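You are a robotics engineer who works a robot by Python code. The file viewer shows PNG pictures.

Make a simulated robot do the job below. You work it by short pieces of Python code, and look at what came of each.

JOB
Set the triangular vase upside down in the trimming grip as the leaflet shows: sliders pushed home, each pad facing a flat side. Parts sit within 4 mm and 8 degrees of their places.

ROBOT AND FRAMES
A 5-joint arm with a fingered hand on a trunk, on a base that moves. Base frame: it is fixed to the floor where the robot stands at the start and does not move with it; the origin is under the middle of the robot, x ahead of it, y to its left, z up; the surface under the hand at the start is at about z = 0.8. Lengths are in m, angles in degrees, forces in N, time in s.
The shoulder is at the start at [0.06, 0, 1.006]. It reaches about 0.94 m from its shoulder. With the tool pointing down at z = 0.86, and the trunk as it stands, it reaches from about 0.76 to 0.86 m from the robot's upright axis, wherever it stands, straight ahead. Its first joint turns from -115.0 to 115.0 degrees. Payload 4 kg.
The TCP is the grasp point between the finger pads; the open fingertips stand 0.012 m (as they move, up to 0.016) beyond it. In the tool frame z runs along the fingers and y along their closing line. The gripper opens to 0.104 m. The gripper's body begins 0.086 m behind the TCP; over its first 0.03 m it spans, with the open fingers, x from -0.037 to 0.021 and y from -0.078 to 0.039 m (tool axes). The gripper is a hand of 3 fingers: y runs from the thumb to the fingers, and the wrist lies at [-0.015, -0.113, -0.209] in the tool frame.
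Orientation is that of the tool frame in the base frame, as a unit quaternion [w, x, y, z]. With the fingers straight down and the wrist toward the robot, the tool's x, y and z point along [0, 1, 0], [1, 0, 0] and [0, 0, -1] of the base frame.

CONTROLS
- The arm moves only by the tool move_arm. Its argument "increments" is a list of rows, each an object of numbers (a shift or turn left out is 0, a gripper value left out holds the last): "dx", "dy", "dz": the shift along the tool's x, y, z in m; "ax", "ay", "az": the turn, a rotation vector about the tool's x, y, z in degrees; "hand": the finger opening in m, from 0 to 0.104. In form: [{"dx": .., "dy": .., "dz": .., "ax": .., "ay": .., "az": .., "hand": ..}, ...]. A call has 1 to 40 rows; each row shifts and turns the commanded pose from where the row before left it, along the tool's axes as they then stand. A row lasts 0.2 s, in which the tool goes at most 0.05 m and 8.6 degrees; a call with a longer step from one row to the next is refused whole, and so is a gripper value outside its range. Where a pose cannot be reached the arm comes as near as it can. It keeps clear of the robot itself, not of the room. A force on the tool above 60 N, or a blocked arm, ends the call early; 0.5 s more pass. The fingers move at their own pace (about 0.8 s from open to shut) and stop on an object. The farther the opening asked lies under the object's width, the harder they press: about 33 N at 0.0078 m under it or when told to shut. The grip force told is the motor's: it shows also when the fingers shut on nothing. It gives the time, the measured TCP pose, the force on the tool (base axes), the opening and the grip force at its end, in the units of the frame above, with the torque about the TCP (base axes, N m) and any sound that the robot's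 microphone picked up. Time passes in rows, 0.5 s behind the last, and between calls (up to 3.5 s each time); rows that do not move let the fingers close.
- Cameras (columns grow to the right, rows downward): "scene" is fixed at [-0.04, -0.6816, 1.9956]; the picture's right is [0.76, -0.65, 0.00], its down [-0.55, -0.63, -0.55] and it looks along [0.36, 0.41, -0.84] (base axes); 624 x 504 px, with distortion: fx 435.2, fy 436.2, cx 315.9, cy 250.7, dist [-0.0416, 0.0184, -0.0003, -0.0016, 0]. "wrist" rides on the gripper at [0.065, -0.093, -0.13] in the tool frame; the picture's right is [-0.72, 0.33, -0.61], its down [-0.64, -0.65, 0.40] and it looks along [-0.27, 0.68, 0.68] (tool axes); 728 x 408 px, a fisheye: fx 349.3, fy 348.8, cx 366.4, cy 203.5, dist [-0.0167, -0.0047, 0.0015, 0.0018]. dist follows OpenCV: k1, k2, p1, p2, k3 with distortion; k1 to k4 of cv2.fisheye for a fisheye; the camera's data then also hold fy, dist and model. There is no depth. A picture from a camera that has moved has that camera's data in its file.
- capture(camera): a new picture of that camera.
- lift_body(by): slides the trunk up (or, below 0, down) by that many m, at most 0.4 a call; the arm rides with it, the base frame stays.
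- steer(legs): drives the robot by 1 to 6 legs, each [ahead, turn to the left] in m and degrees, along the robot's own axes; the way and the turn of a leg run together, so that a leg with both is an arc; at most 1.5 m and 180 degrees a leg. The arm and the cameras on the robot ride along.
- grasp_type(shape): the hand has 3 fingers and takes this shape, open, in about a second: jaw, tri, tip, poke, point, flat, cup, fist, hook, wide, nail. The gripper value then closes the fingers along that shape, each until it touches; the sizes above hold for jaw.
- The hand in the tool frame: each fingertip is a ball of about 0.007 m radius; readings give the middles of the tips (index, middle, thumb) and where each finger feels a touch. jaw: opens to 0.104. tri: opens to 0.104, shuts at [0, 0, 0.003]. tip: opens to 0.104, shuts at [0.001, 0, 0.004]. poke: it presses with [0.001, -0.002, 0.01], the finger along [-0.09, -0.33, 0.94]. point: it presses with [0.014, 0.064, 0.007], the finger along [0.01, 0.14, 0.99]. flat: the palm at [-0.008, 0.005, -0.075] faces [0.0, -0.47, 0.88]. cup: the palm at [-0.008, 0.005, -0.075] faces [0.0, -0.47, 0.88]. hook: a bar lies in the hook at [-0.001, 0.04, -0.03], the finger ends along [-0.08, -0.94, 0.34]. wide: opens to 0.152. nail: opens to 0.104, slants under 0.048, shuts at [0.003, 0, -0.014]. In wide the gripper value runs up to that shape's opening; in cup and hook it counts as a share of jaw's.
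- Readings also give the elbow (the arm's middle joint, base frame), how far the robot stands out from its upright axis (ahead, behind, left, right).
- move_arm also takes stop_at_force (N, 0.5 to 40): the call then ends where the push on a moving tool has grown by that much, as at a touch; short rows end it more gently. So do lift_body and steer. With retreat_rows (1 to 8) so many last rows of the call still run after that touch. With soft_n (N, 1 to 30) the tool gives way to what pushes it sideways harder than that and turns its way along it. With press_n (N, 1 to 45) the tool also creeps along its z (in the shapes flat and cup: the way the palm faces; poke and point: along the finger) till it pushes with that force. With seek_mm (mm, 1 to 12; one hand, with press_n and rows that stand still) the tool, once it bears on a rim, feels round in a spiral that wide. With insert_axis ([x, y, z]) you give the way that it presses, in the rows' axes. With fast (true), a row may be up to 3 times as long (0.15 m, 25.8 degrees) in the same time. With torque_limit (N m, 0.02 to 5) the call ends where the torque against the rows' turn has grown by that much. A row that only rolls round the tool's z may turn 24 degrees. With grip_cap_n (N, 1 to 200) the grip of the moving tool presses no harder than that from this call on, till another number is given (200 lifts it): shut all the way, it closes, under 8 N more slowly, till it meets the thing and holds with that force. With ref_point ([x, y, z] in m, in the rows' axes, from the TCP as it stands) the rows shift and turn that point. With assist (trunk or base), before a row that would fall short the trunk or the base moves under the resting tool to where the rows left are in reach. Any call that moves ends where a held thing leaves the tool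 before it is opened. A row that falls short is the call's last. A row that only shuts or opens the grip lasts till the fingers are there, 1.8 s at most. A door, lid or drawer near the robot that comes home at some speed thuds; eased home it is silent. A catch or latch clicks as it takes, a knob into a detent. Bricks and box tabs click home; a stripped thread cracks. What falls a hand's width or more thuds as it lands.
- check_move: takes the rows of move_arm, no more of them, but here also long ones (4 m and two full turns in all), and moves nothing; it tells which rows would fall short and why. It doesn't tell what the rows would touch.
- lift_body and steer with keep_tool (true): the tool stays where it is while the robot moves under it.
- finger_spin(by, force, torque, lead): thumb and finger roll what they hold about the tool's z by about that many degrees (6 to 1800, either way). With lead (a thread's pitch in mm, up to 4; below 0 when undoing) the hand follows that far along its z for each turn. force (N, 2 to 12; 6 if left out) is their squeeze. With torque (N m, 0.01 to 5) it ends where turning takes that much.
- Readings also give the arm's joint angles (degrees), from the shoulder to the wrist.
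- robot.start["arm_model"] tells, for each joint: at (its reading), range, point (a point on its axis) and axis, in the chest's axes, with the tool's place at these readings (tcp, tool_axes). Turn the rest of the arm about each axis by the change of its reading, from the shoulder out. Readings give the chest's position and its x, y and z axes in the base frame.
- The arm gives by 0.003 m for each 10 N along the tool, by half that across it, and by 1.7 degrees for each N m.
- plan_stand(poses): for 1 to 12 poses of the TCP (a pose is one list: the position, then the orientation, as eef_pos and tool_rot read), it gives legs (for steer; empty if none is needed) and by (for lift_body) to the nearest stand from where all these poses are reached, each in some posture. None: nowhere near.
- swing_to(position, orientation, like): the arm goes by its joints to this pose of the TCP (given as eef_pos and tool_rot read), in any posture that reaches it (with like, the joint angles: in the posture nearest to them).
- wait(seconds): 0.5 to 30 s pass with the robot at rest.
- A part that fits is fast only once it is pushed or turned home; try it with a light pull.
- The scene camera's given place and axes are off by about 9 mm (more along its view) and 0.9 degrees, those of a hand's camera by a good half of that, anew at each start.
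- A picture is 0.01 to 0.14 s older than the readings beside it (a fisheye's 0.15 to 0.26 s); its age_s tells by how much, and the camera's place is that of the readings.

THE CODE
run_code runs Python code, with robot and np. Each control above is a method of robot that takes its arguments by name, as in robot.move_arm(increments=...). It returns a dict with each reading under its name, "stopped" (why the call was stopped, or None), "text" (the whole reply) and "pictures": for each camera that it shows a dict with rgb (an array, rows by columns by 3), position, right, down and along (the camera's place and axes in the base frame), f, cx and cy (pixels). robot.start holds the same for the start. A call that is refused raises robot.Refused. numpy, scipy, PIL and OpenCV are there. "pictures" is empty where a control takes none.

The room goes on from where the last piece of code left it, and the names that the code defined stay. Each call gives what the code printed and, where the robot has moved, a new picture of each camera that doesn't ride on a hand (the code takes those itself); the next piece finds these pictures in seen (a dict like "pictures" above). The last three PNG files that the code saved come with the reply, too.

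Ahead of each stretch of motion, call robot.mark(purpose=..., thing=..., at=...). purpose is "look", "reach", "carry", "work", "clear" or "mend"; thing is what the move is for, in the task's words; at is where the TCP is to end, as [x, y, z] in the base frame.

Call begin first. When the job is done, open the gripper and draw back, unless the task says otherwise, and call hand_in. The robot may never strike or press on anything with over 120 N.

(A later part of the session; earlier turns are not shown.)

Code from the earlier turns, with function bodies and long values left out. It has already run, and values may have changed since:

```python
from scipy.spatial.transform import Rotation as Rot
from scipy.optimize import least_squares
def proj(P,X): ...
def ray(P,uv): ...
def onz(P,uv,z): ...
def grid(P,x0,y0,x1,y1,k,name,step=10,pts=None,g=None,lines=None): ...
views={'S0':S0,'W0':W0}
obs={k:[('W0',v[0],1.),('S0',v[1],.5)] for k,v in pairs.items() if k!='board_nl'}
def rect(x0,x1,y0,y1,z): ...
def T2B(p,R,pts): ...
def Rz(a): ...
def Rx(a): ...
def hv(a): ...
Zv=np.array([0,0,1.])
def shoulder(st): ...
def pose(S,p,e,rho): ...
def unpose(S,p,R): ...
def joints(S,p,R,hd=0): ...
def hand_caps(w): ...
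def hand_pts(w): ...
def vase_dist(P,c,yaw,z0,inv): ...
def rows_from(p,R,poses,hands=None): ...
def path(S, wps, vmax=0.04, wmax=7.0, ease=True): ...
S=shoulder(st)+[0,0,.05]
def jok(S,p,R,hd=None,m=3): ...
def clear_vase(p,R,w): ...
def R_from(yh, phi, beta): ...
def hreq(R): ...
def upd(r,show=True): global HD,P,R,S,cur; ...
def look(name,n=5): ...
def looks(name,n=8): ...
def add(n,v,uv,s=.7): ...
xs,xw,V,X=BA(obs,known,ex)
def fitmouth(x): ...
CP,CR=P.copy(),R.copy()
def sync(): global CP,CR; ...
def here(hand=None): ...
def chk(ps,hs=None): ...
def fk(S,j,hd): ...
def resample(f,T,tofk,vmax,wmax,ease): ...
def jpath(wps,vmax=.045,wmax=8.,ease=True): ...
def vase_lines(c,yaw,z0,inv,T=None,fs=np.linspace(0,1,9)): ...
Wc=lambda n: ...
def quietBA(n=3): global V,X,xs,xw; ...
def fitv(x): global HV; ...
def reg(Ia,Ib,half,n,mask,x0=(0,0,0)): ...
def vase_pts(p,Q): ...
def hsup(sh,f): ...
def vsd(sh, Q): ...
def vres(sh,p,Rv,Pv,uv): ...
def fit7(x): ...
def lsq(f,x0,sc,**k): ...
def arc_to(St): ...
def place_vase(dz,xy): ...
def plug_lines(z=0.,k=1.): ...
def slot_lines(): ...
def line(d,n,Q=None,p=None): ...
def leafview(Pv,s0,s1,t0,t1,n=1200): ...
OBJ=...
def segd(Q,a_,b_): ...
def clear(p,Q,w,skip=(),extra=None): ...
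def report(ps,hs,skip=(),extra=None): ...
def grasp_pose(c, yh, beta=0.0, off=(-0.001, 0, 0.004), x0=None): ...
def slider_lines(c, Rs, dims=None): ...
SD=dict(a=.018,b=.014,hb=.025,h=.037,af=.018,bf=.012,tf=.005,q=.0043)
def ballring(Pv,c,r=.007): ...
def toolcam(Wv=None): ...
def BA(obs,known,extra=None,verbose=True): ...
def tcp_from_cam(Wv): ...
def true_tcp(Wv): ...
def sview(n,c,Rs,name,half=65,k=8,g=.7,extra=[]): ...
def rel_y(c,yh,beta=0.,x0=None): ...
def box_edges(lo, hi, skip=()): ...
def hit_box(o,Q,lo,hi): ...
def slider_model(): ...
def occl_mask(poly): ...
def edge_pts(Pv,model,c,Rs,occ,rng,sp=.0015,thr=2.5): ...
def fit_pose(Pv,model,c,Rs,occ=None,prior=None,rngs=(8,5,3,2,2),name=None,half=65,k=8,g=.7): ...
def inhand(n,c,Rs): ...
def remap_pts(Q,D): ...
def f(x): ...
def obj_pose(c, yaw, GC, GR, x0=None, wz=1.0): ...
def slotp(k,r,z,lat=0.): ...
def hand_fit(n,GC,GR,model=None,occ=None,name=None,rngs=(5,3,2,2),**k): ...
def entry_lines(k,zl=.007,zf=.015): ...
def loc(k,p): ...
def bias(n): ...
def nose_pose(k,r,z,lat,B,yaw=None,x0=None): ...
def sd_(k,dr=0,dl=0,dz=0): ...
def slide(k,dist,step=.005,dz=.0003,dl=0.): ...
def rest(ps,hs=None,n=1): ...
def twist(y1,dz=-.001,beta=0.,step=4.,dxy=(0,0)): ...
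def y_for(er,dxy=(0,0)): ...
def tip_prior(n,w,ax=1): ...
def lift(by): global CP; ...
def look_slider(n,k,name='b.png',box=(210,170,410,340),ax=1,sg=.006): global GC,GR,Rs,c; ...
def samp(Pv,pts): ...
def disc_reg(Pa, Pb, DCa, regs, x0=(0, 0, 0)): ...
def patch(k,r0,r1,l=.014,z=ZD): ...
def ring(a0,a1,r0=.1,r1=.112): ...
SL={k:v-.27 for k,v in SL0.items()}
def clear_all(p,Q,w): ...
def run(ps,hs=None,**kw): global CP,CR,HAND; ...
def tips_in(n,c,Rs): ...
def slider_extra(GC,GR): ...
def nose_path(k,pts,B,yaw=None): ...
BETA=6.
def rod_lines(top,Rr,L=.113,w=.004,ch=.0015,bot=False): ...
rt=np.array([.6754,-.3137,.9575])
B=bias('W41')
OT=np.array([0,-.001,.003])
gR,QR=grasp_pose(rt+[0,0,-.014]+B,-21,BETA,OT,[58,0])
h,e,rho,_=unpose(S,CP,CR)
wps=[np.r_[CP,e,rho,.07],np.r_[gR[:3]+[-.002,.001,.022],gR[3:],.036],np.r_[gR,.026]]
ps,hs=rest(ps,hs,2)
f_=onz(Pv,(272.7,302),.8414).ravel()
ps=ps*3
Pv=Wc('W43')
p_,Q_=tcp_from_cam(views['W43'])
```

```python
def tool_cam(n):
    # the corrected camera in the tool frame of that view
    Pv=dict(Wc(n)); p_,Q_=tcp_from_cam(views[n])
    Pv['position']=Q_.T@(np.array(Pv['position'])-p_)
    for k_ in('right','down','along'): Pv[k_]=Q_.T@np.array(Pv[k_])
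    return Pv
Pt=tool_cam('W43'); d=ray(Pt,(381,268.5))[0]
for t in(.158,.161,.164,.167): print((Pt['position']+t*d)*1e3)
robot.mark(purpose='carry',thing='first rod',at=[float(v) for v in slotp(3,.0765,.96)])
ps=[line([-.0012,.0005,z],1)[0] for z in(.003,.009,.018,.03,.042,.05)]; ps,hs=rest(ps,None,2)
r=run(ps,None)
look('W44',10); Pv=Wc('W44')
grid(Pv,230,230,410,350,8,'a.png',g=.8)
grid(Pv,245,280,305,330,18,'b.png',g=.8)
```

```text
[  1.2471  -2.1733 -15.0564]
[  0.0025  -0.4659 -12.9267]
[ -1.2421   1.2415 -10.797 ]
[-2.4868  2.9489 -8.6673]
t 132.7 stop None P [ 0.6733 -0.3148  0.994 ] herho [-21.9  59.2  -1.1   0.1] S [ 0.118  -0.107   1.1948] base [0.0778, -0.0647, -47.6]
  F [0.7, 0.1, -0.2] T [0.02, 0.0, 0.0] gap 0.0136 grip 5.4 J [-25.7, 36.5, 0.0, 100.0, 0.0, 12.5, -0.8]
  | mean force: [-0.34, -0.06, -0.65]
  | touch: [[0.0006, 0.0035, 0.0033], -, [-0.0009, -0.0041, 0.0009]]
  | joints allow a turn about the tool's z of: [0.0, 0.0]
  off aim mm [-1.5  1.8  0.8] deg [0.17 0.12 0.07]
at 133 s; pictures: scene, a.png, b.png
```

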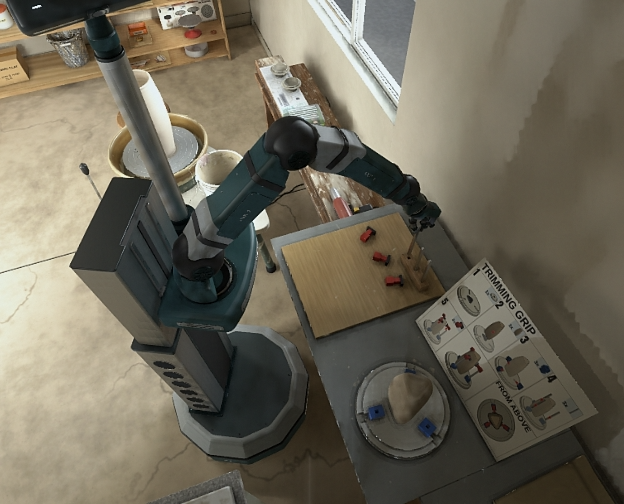

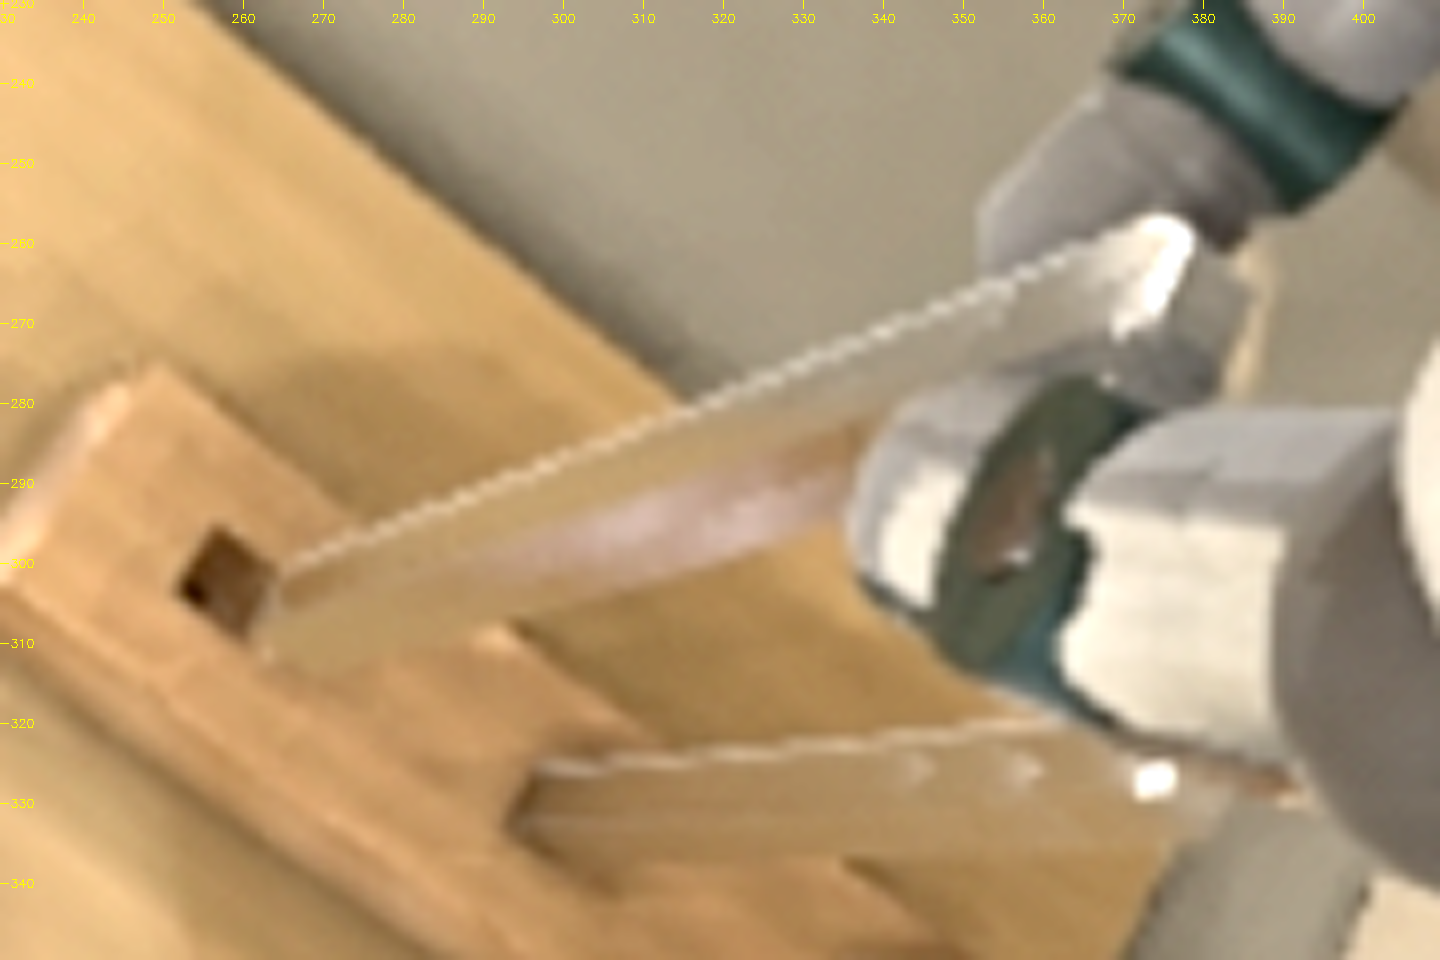

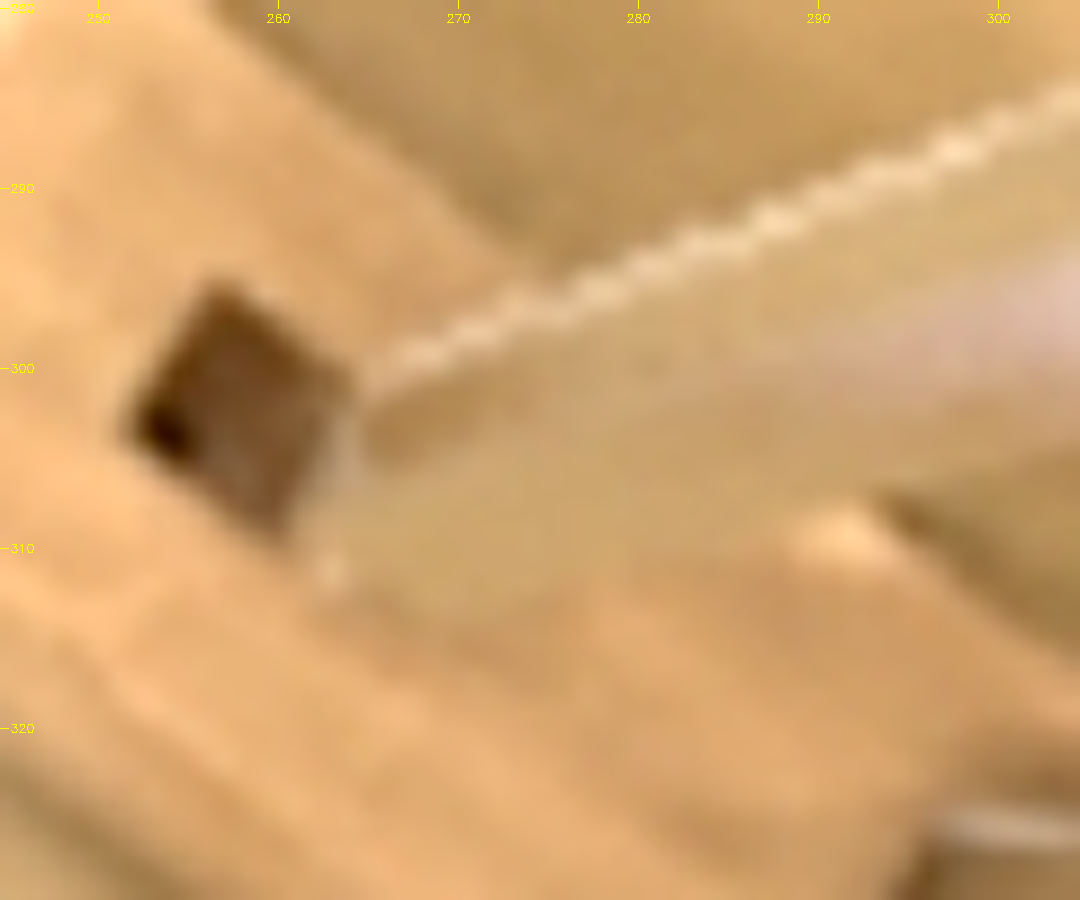

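```python
RT=np.array([.0004,-.001,-.0136])   # rod top in tool
p3,Q3=tcp_from_cam(views['W43']); p4,Q4=tcp_from_cam(views['W44'])
hole44=np.array([onz(Wc('W44'),u,.8414).ravel() for u in[(251.5,303),(256.7,295),(264.8,300.6),(259.8,309.8)]]); print(hole44.mean(0),[round(np.linalg.norm(hole44[i]-hole44[i-1])*1e3,1) for i in range(4)])
f43=onz(Wc('W43'),(271.8,301.3),.8414).ravel()+Rz(-21)@[.0045,-.0045,0]; print(f43)
dir_t=Q3.T@(f43-p3)-RT; dir_t/=np.linalg.norm(dir_t); print('dir tool',dir_t,'base',Q3@dir_t)
def rod_frame(dt,yaw=0.):
    # rod axes in the tool frame: z up the rod, x along the closing line
    z=-dt/np.linalg.norm(dt); x=np.array([0,1.,0]); x=x-z*(x@z); x/=np.linalg.norm(x); return np.c_[x,np.cross(z,x),z]@Rz(yaw)
Pt=tool_cam('W44')
for L_ in(.125,.13,.135,.14):
    Rr=rod_frame(dir_t); print(L_,proj(Pt,T2B(RT,Rr,np.array([[-.004,.004,-L_+.0015],[.004,.004,-L_+.0015],[-.004,-.004,-L_+.0015]]))).round(1).tolist())
grid(Pt,230,230,410,350,8,'a.png',g=.8,lines=rod_lines(RT,Rr,.135,bot=True))
S44=looks('S44'); grid(S44,385,200,445,290,12,'s.png',g=.8,lines=[T2B(p4,Q4,[RT,RT+.135*dir_t])])
```

```text
[ 0.675  -0.3132  0.8414] [np.float64(9.3), np.float64(8.7), np.float64(8.7), np.float64(9.6)]
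[ 0.6764 -0.314   0.8414]
dir tool [0.0075 0.0801 0.9968] base [-0.0227  0.0101 -0.9997]
0.125 [[269.5, 302.0], [274.7, 293.5], [278.0, 308.2]]
0.13 [[267.1, 302.7], [272.3, 294.4], [275.4, 308.8]]
0.135 [[264.8, 303.4], [269.9, 295.2], [273.0, 309.4]]
0.14 [[262.6, 304.0], [267.6, 295.9], [270.7, 309.9]]
at 133 s; pictures: a.png, s.png
```

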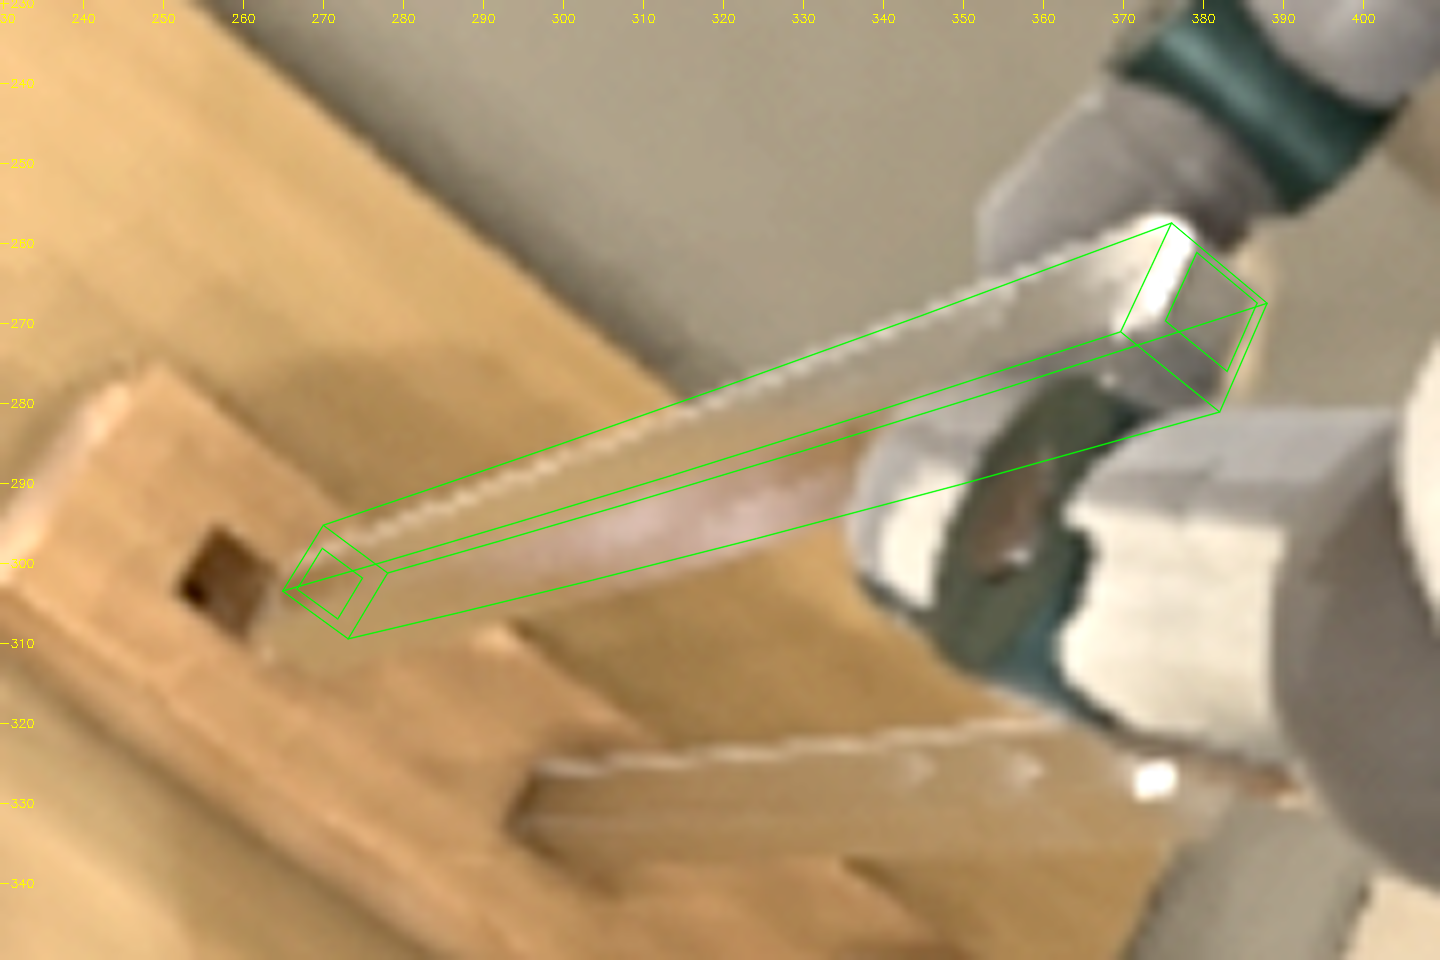

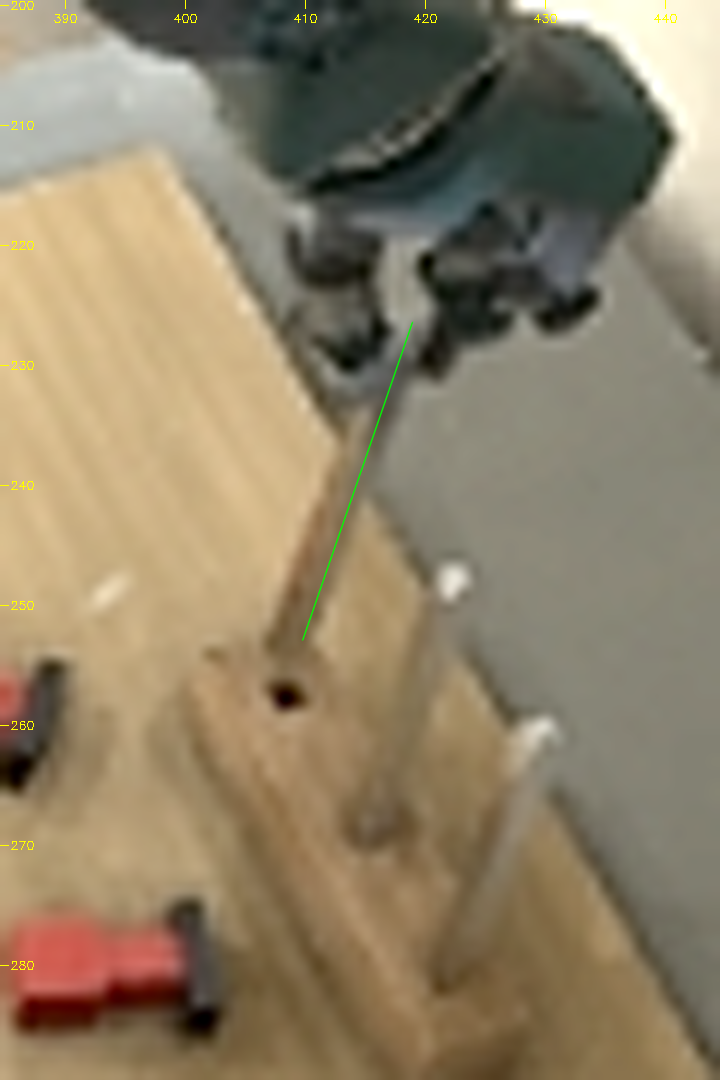

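```python
print(proj(S44,hole44.mean(0)[None]))
CORN=lambda L_:np.array([[-.004,.004,-L_+.0015],[.004,.004,-L_+.0015],[-.004,-.004,-L_+.0015]])
def rod_dir(Pt,L_,uvs,d0):
    f=lambda x:(proj(Pt,T2B(RT,rod_frame(np.r_[x,1.]),CORN(L_)))-uvs).ravel()
    so=least_squares(f,d0[:2]/d0[2]); d=np.r_[so.x,1.]; return d/np.linalg.norm(d),so.fun
for L_ in(.13,.135,.14,.145):
    d,res=rod_dir(Pt,L_,np.array([(261.3,308.7),(265.8,300.5),(269,314.3)]),dir_t); tip=p4+Q4@(RT+L_*d)
    print(L_,np.degrees(d[:2]).round(2),tip,res.round(1),proj(S44,tip[None]).round(1))
```

```text
[[408.5566 257.7768]]
0.13 [1.25 1.5 ] [ 0.6663 -0.3093  0.8783] [-0.4 -0.1  0.1 -0.3  0.3  0.4] [[407.8 252.1]]
0.135 [0.66 2.27] [ 0.6671 -0.311   0.8732] [-0.4 -0.1  0.1 -0.2  0.2  0.3] [[408.1 253.2]]
0.14 [0.11 2.97] [ 0.668  -0.3128  0.8681] [-0.3 -0.1  0.1 -0.   0.2  0.2] [[408.4 254.3]]
0.145 [-0.4   3.63] [ 0.6688 -0.3145  0.863 ] [-0.2 -0.1  0.1  0.1  0.1  0. ] [[408.7 255.4]]
at 133 s; pictures: none, as the robot has not moved
```

```python
LR=.14; DR,_=rod_dir(Pt,LR,np.array([(261.3,308.7),(265.8,300.5),(269,314.3)]),dir_t)
UP=.016; PC=RT+UP*DR; LP=LR-UP; print(PC)
def rod_extra(d): pts=PC+np.outer(np.linspace(.02,LP-.003,12),d); return pts,np.full(12,.0057)
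OBJ.pop('rod1',None)
for i in(2,3): OBJ['rod%d'%i]=(X['rod%dbot'%i].copy(),X['rod%dtop'%i]+[0,0,.002],.006)
ZS=.8527
gI,QI=grasp_pose(slotp(3,.0762,ZS+.009),SL[3],4.,PC+LP*DR,[55,20]); print(gI,QI@DR)
h,e,rho,_=unpose(S,CP,CR)
wps=[np.r_[CP,e,rho,0],np.r_[.615,-.335,1.005,e,rho+2,0],np.r_[.52,-.50,1.02,59,8,0],np.r_[.44,-.655,1.025,59,15,0],np.r_[.36,-.71,1.015,58,19,0],np.r_[gI[:3]+[.003,-.008,.016],gI[3]+.5,gI[4],0],np.r_[gI,0]]
ps,hs=path(S,wps,.035,6); ps,hs=rest(ps,hs,2)
ok=report(ps,[.012]*len(ps),extra=rod_extra(DR))
```

```text
[ 0.0004 -0.0002  0.0024]
[ 0.3062 -0.69    0.9862 55.8402 17.2506] [ 0.1679  0.0222 -0.9856]
22 [('rack', 24), ('rod2', 27), ('P3', 41), ('P3', 48), ('rod3', 63), ('leaf', 68), ('leaf', 55), ('leaf', 54), ('leaf', 58), ('leaf', 59), ('leaf', 60), ('leaf', 62), ('leaf', 65), ('vase', 70), ('vase', 59), ('vase', 55), ('S3', 49), ('S3', 26), ('S3', 10), ('S3', -1), ('S3', -1), ('S3', -1)]
J min [-25.  27.  87.   8.  -1.] max [ 27.  41. 114.  21.  19.]
every row is in reach
at 133 s; pictures: scene
```

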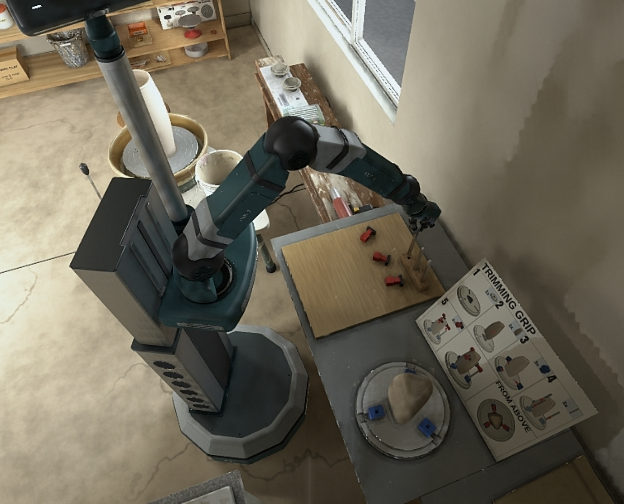

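```python
r=run(ps,None)
look('W45',10); Pv=Wc('W45'); Pt=tool_cam('W45'); p_,Q_=tcp_from_cam(views['W45'])
c,Rs=fit_pose(Pv,slider_model(),slotp(3,.0762,ZS),Rz(SL[3]),None,prior=lambda c,R:np.r_[(c[2]-ZS)/2e-4,Rot.from_matrix(R).as_euler('ZYX')[1:]/.003],rngs=(6,4,2,2),name='f.png',half=45,k=10); print(loc(3,c))
grid(Pt,220,230,410,360,7,'a.png',g=.8,lines=rod_lines(PC-UP*DR,rod_frame(DR),LR,bot=True))
grid(Pv,235,275,305,335,16,'b.png',g=.8)
```

```text
t 137.2 stop None P [ 0.3041 -0.6883  0.9859] herho [-74.6  56.2  16.9   0.2] S [ 0.1176 -0.107   1.1949] base [0.0778, -0.0647, -47.6]
  F [-0.5, -0.3, -0.2] T [0.01, -0.04, -0.03] gap 0.0101 grip 5.0 J [26.8, 38.1, 0.0, 100.3, 0.0, 7.7, 17.2]
  | mean force: [0.31, 0.09, -0.73]
  | touch: [[0.0009, 0.0049, 0.0029], -, [0.0015, -0.0029, 0.0018]]
  | joints allow a turn about the tool's z of: [0.0, 0.0]
  off aim mm [-2.1  1.7 -0.3] deg [0.31 0.13 0.26]
fit n 95 rms 0.35 c [ 0.3287 -0.6843  0.8527] yaw,pitch,roll [-88.92  -0.02  -0.  ]
[[0.0736 0.001  0.8527]]
at 137 s; pictures: scene, f.png, a.png, b.png
```

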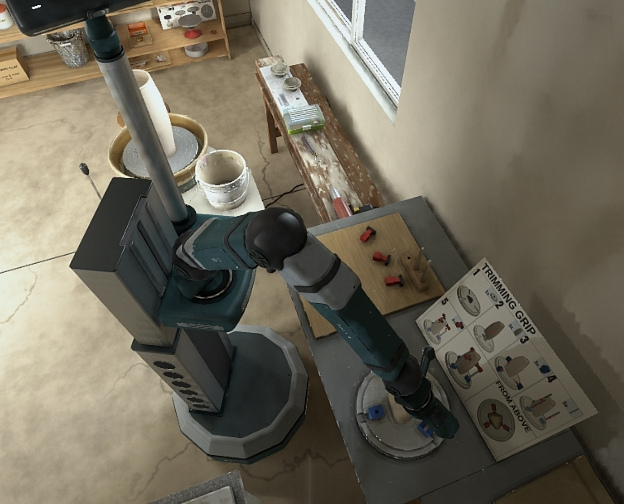

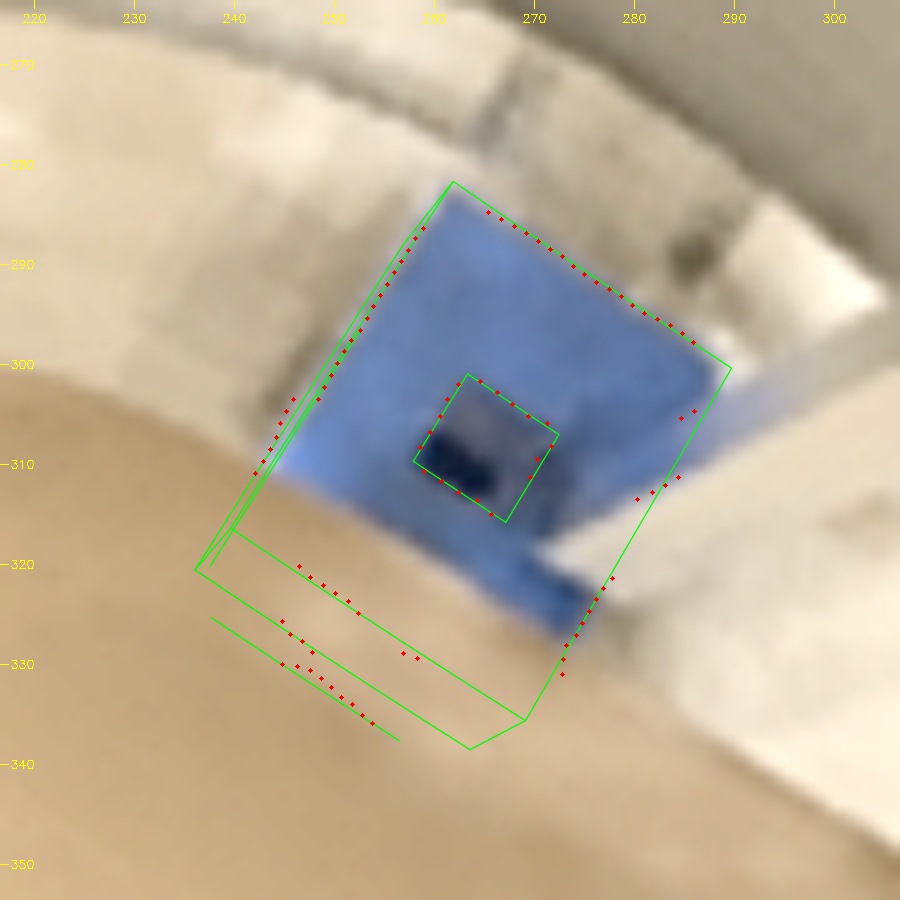

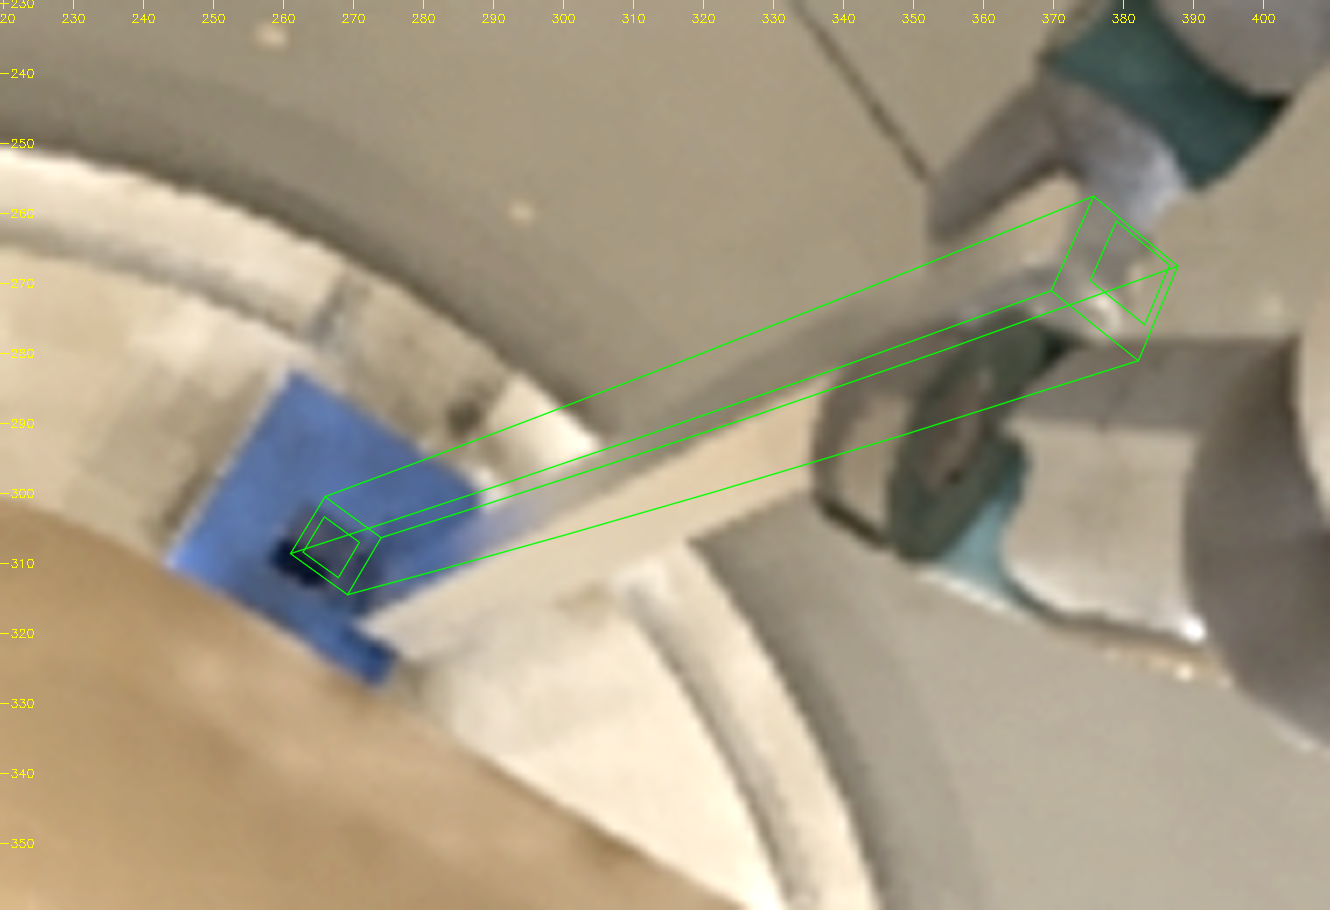

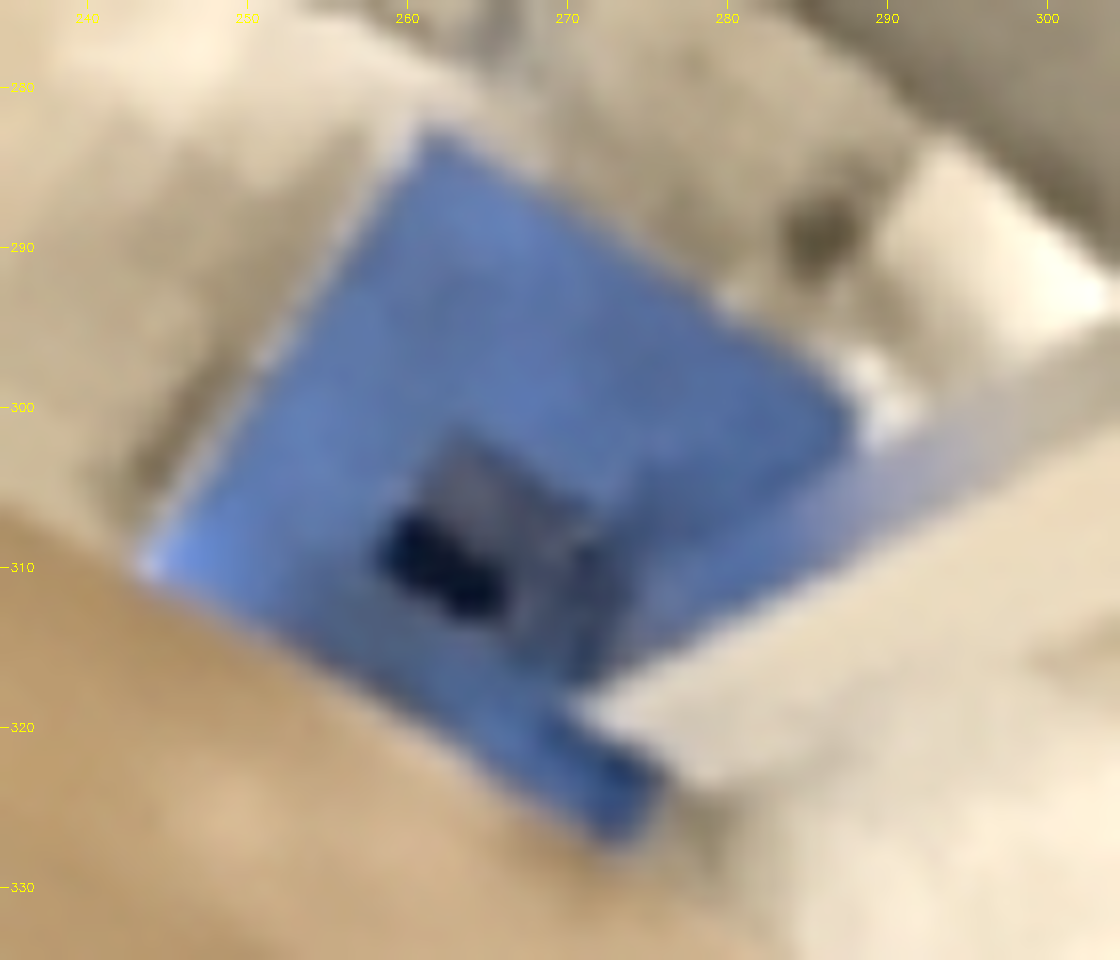

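```python
look('W46',10); print(cur['fingertips'])
a=views['W45']['rgb'].astype(float); b=views['W46']['rgb'].astype(float); print(np.abs(a-b)[290:335,255:330].mean(),np.abs(a-b)[290:335,255:330].max())
def rod_fit(n,uvs,idx=(0,2),d0=None,pc=None):
    Pt=tool_cam(n); pc=PC if pc is None else pc; d0=DR if d0 is None else d0
    def f(x):
        d=np.r_[x,1.]; d/=np.linalg.norm(d); return (proj(Pt,T2B(pc-UP*d,rod_frame(d),CORN(LR)[list(idx)]))-np.array(uvs)).ravel()
    so=least_squares(f,d0[:2]/d0[2]); d=np.r_[so.x,1.]; d/=np.linalg.norm(d); p_,Q_=tcp_from_cam(views[n])
    print('dir tool deg',np.degrees(np.arcsin(d[:2])).round(2),'res',so.fun.round(1),'base dir',(Q_@d).round(3)); return d,p_+Q_@(pc+LP*d)
PC=np.array([.0008,.0008,.0024])
DR,tip=rod_fit('W45',[(269.5,318.8),(277.5,323.9)]); print('tip-hole',(loc(3,tip)-loc(3,c))*1e3)
grid(tool_cam('W46'),250,240,410,340,9,'a.png',g=.8,lines=rod_lines(PC-UP*DR,rod_frame(DR),LR,bot=True))
grid(tool_cam('W46'),330,235,410,315,14,'b.png',g=.7)
```

```text
[[0.0004, 0.0102, 0.0026], [-0.009, -0.0023, -0.0571], [0.0008, -0.0108, 0.0018]]
1.8451358024691358 4.0
dir tool deg [-4.6  1.2] res [-0.2 -0.2  0.2  0.2] base dir [ 0.082  0.056 -0.995]
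tip-hole [[-4.2346 -9.8795  7.5116]]
at 137 s; pictures: a.png, b.png
```

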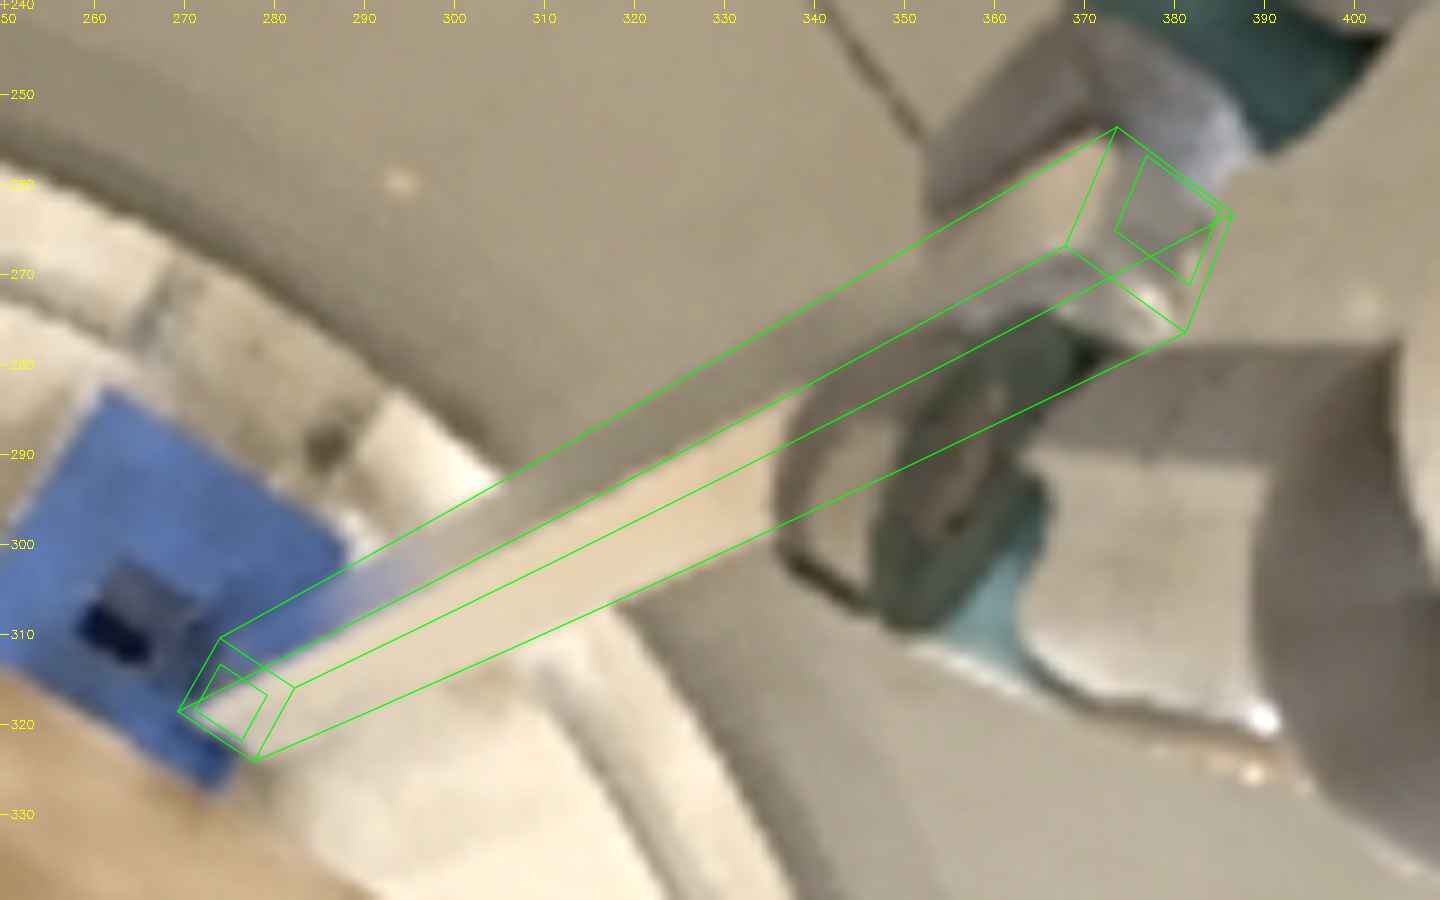

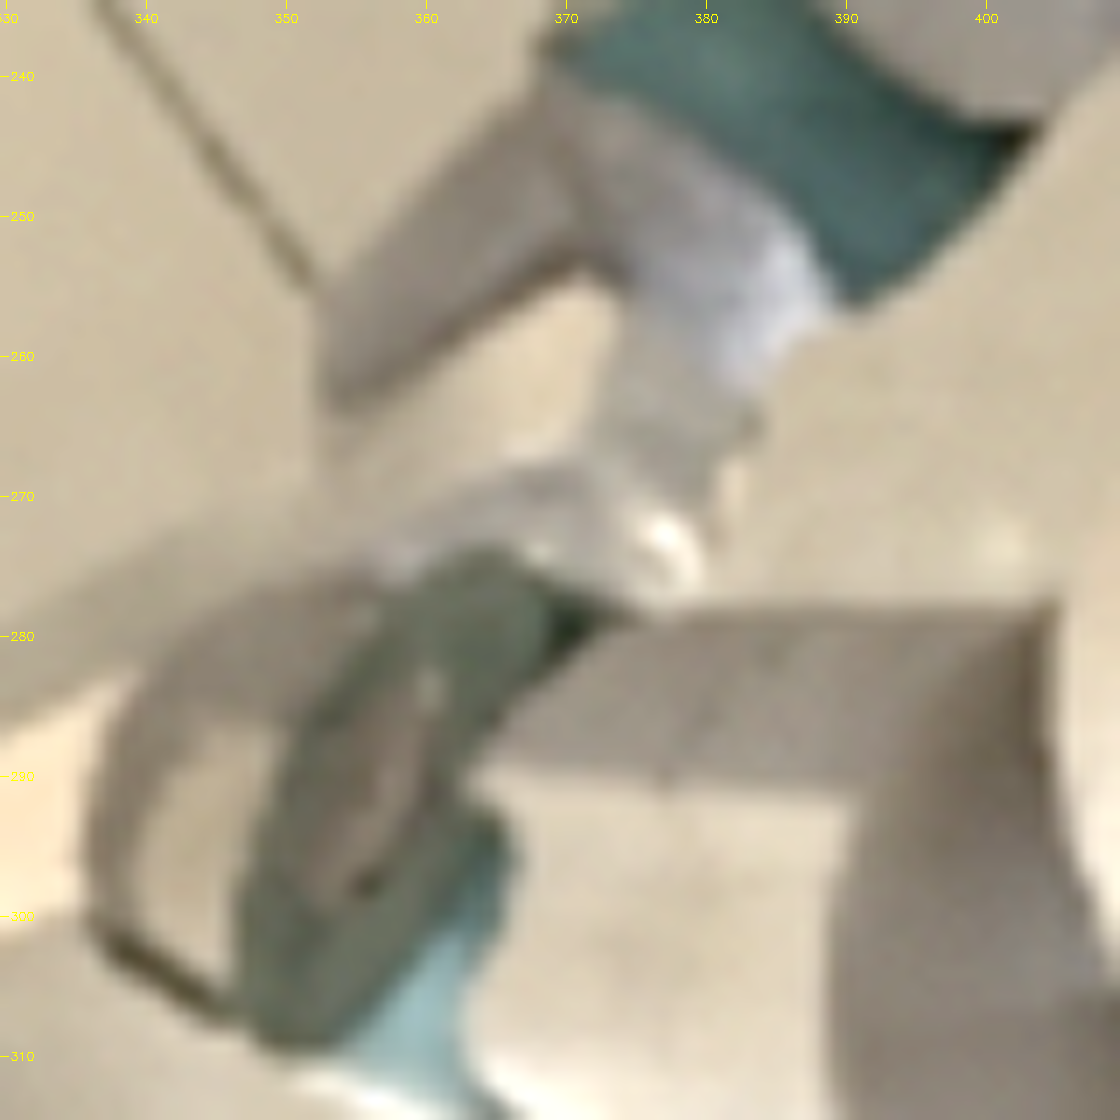

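```python
def tip_move(k,dv,yh,beta,d,n=3):
    off=PC+LP*d; t0=CP+CR@off; out=[]; x=list(unpose(S,CP,CR)[1:3]); b0=np.degrees(np.arcsin(-CR[2,1])); y0=np.degrees(np.arctan2(CR[1,1],CR[0,1])); y0=yh+(y0-yh+180)%360-180
    for i in range(1,n+1):
        f=i/n; f=f*f*(3-2*f) if n>2 else f
        g,Q=grasp_pose(t0+sd_(k,*dv)*f,y0+(yh-y0)*f,b0+(beta-b0)*f,off,x); x=g[3:]; out.append((g[:3],Q))
    return out
ps=tip_move(3,(.0042,.0099,-.0045),SL[3],3.5,DR,3); ps,hs=rest(ps,None,2)
r=run(ps,None)
def look_hole(n,k,c0,box=None,occ=None):
    look(n,8); Pv=Wc(n)
    def mdl():
        a_,b_,q=SD['a'],SD['b'],SD['q']; r1=rect(-a_,a_,-b_,b_,0); r2=rect(-q,q,-q,q,0)
        return [(r_[i],r_[i+1],[Zv]) for r_ in(r1,r2) for i in range(4)],[]
    c,Rs=fit_pose(Pv,mdl(),c0,Rz(SL[k]),occ,prior=lambda c,R:np.r_[(c[2]-ZS)/1e-4,Rot.from_matrix(R@Rz(-SL[k])).as_rotvec()/[.002,.002,.01]],rngs=(5,3,2,2),name='f.png',half=40,k=12); print('hole',loc(k,c))
    u=proj(Pv,c[None])[0].astype(int); grid(Pv,u[0]-25,u[1]-25,u[0]+35,u[1]+25,20,'b.png',g=.8,step=5); return c
c=look_hole('W47',3,c)
```

```text
t 138.3 stop None P [ 0.315  -0.6912  0.9816] herho [-73.7  55.6  17.9   0. ] S [ 0.1177 -0.1071  1.1949] base [0.0777, -0.0647, -47.6]
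  F [0.4, 0.2, -0.1] T [0.02, -0.01, -0.01] gap 0.0101 grip 5.1 J [26.1, 39.1, 0.0, 99.6, 0.0, 6.8, 18.0]
  | mean force: [-0.28, -0.18, -0.32]
  | touch: [[0.0007, 0.0051, 0.0027], -, [0.0004, -0.0031, 0.0021]]
  | joints allow a turn about the tool's z of: [0.0, 0.0]
  off aim mm [0.3 1.6 0. ] deg [0.34 0.2  0.25]
fit n 81 rms 0.35 c [ 0.3291 -0.6844  0.8527] yaw,pitch,roll [-88.26  -0.     0.  ]
hole [[0.0738 0.0014 0.8527]]
at 138 s; pictures: scene, f.png, b.png
```

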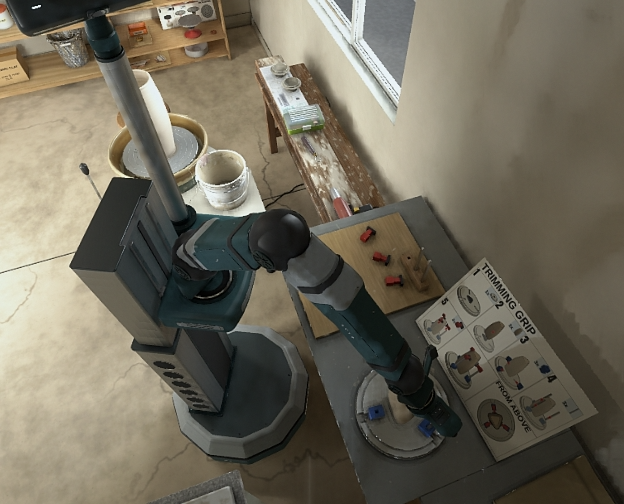

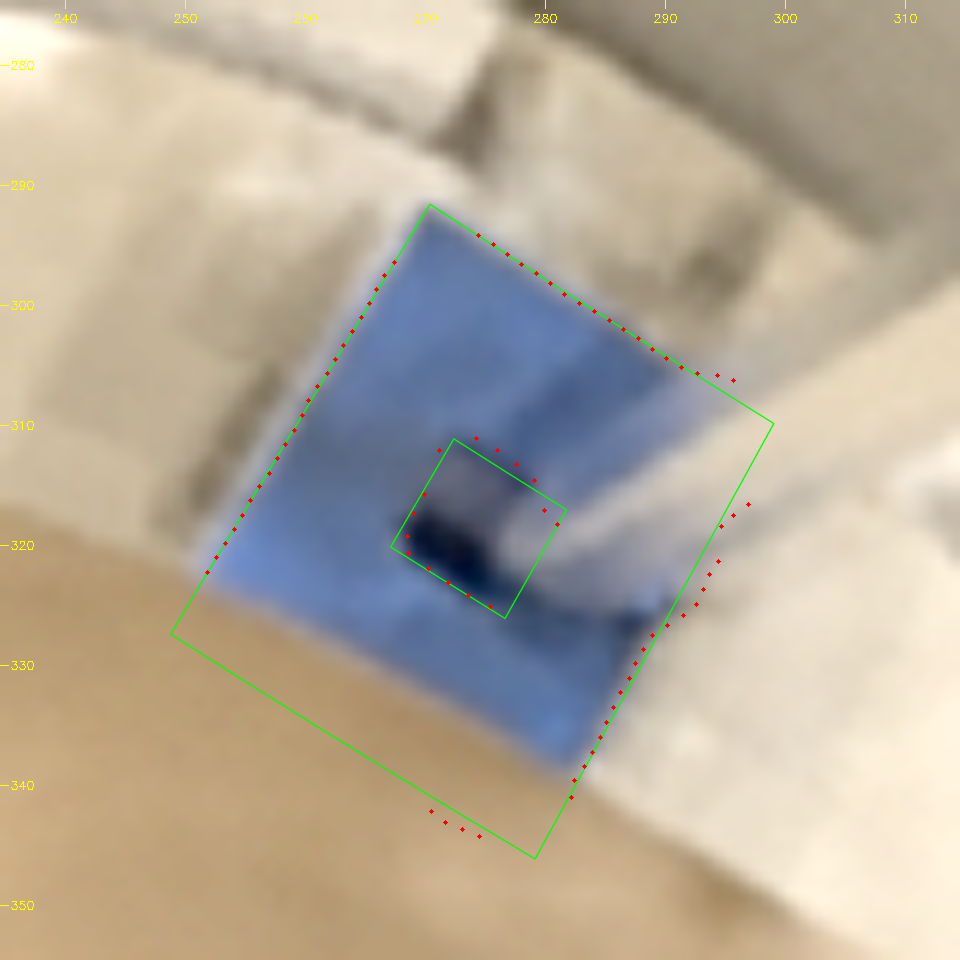

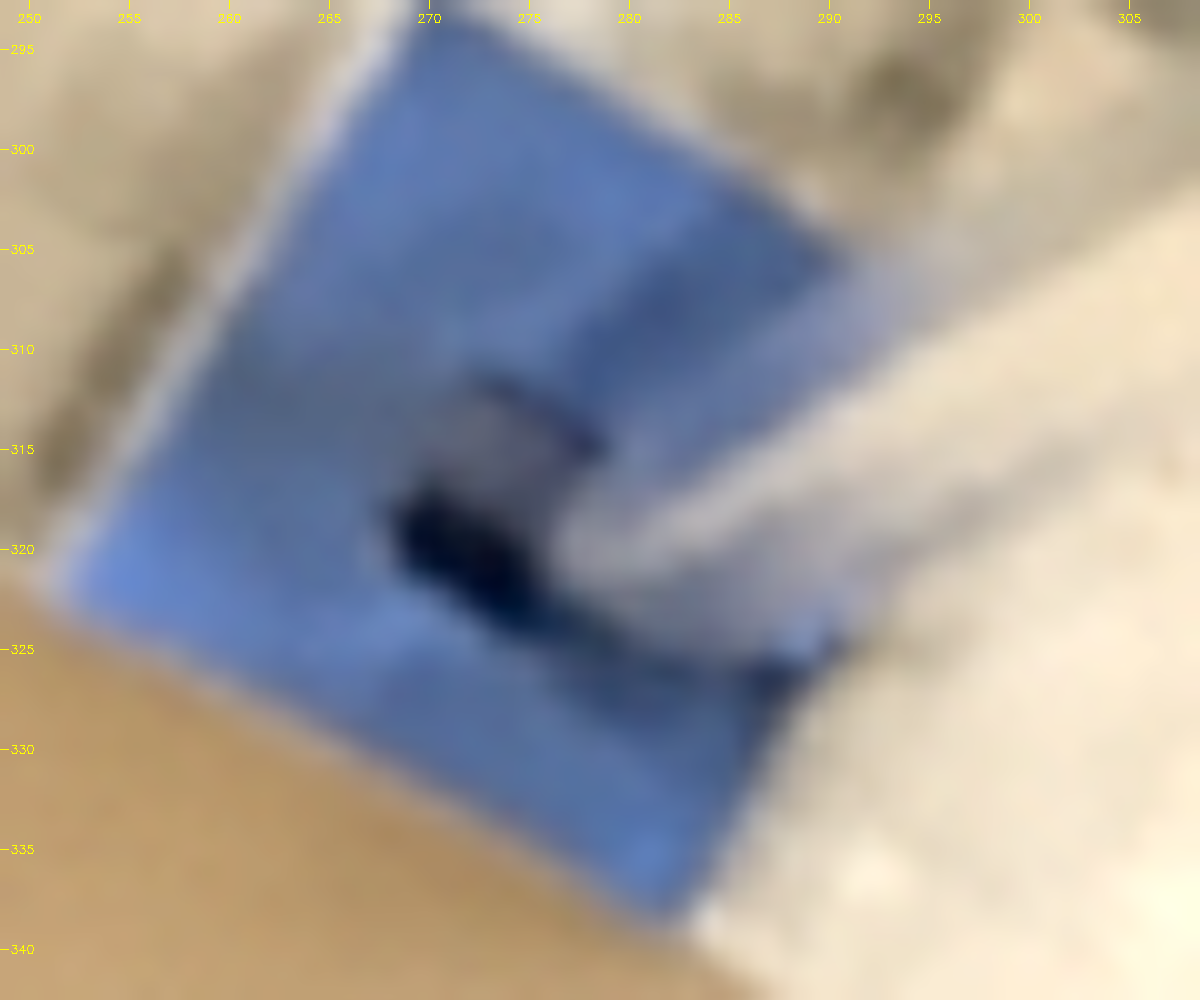

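```python
DR,tip=rod_fit('W47',[(275.5,321),(283.6,326.2)]); print('tip-hole',(loc(3,tip)-loc(3,c))*1e3)
grid(tool_cam('W47'),250,240,410,340,9,'a.png',g=.8,lines=rod_lines(PC-UP*DR,rod_frame(DR),LR,bot=True))
```

```text
dir tool deg [-6.97  1.76] res [-0.2 -0.1  0.2  0.1] base dir [ 0.055  0.038 -0.998]
tip-hole [[ 1.269  -4.8637  2.9699]]
at 138 s; pictures: a.png
```

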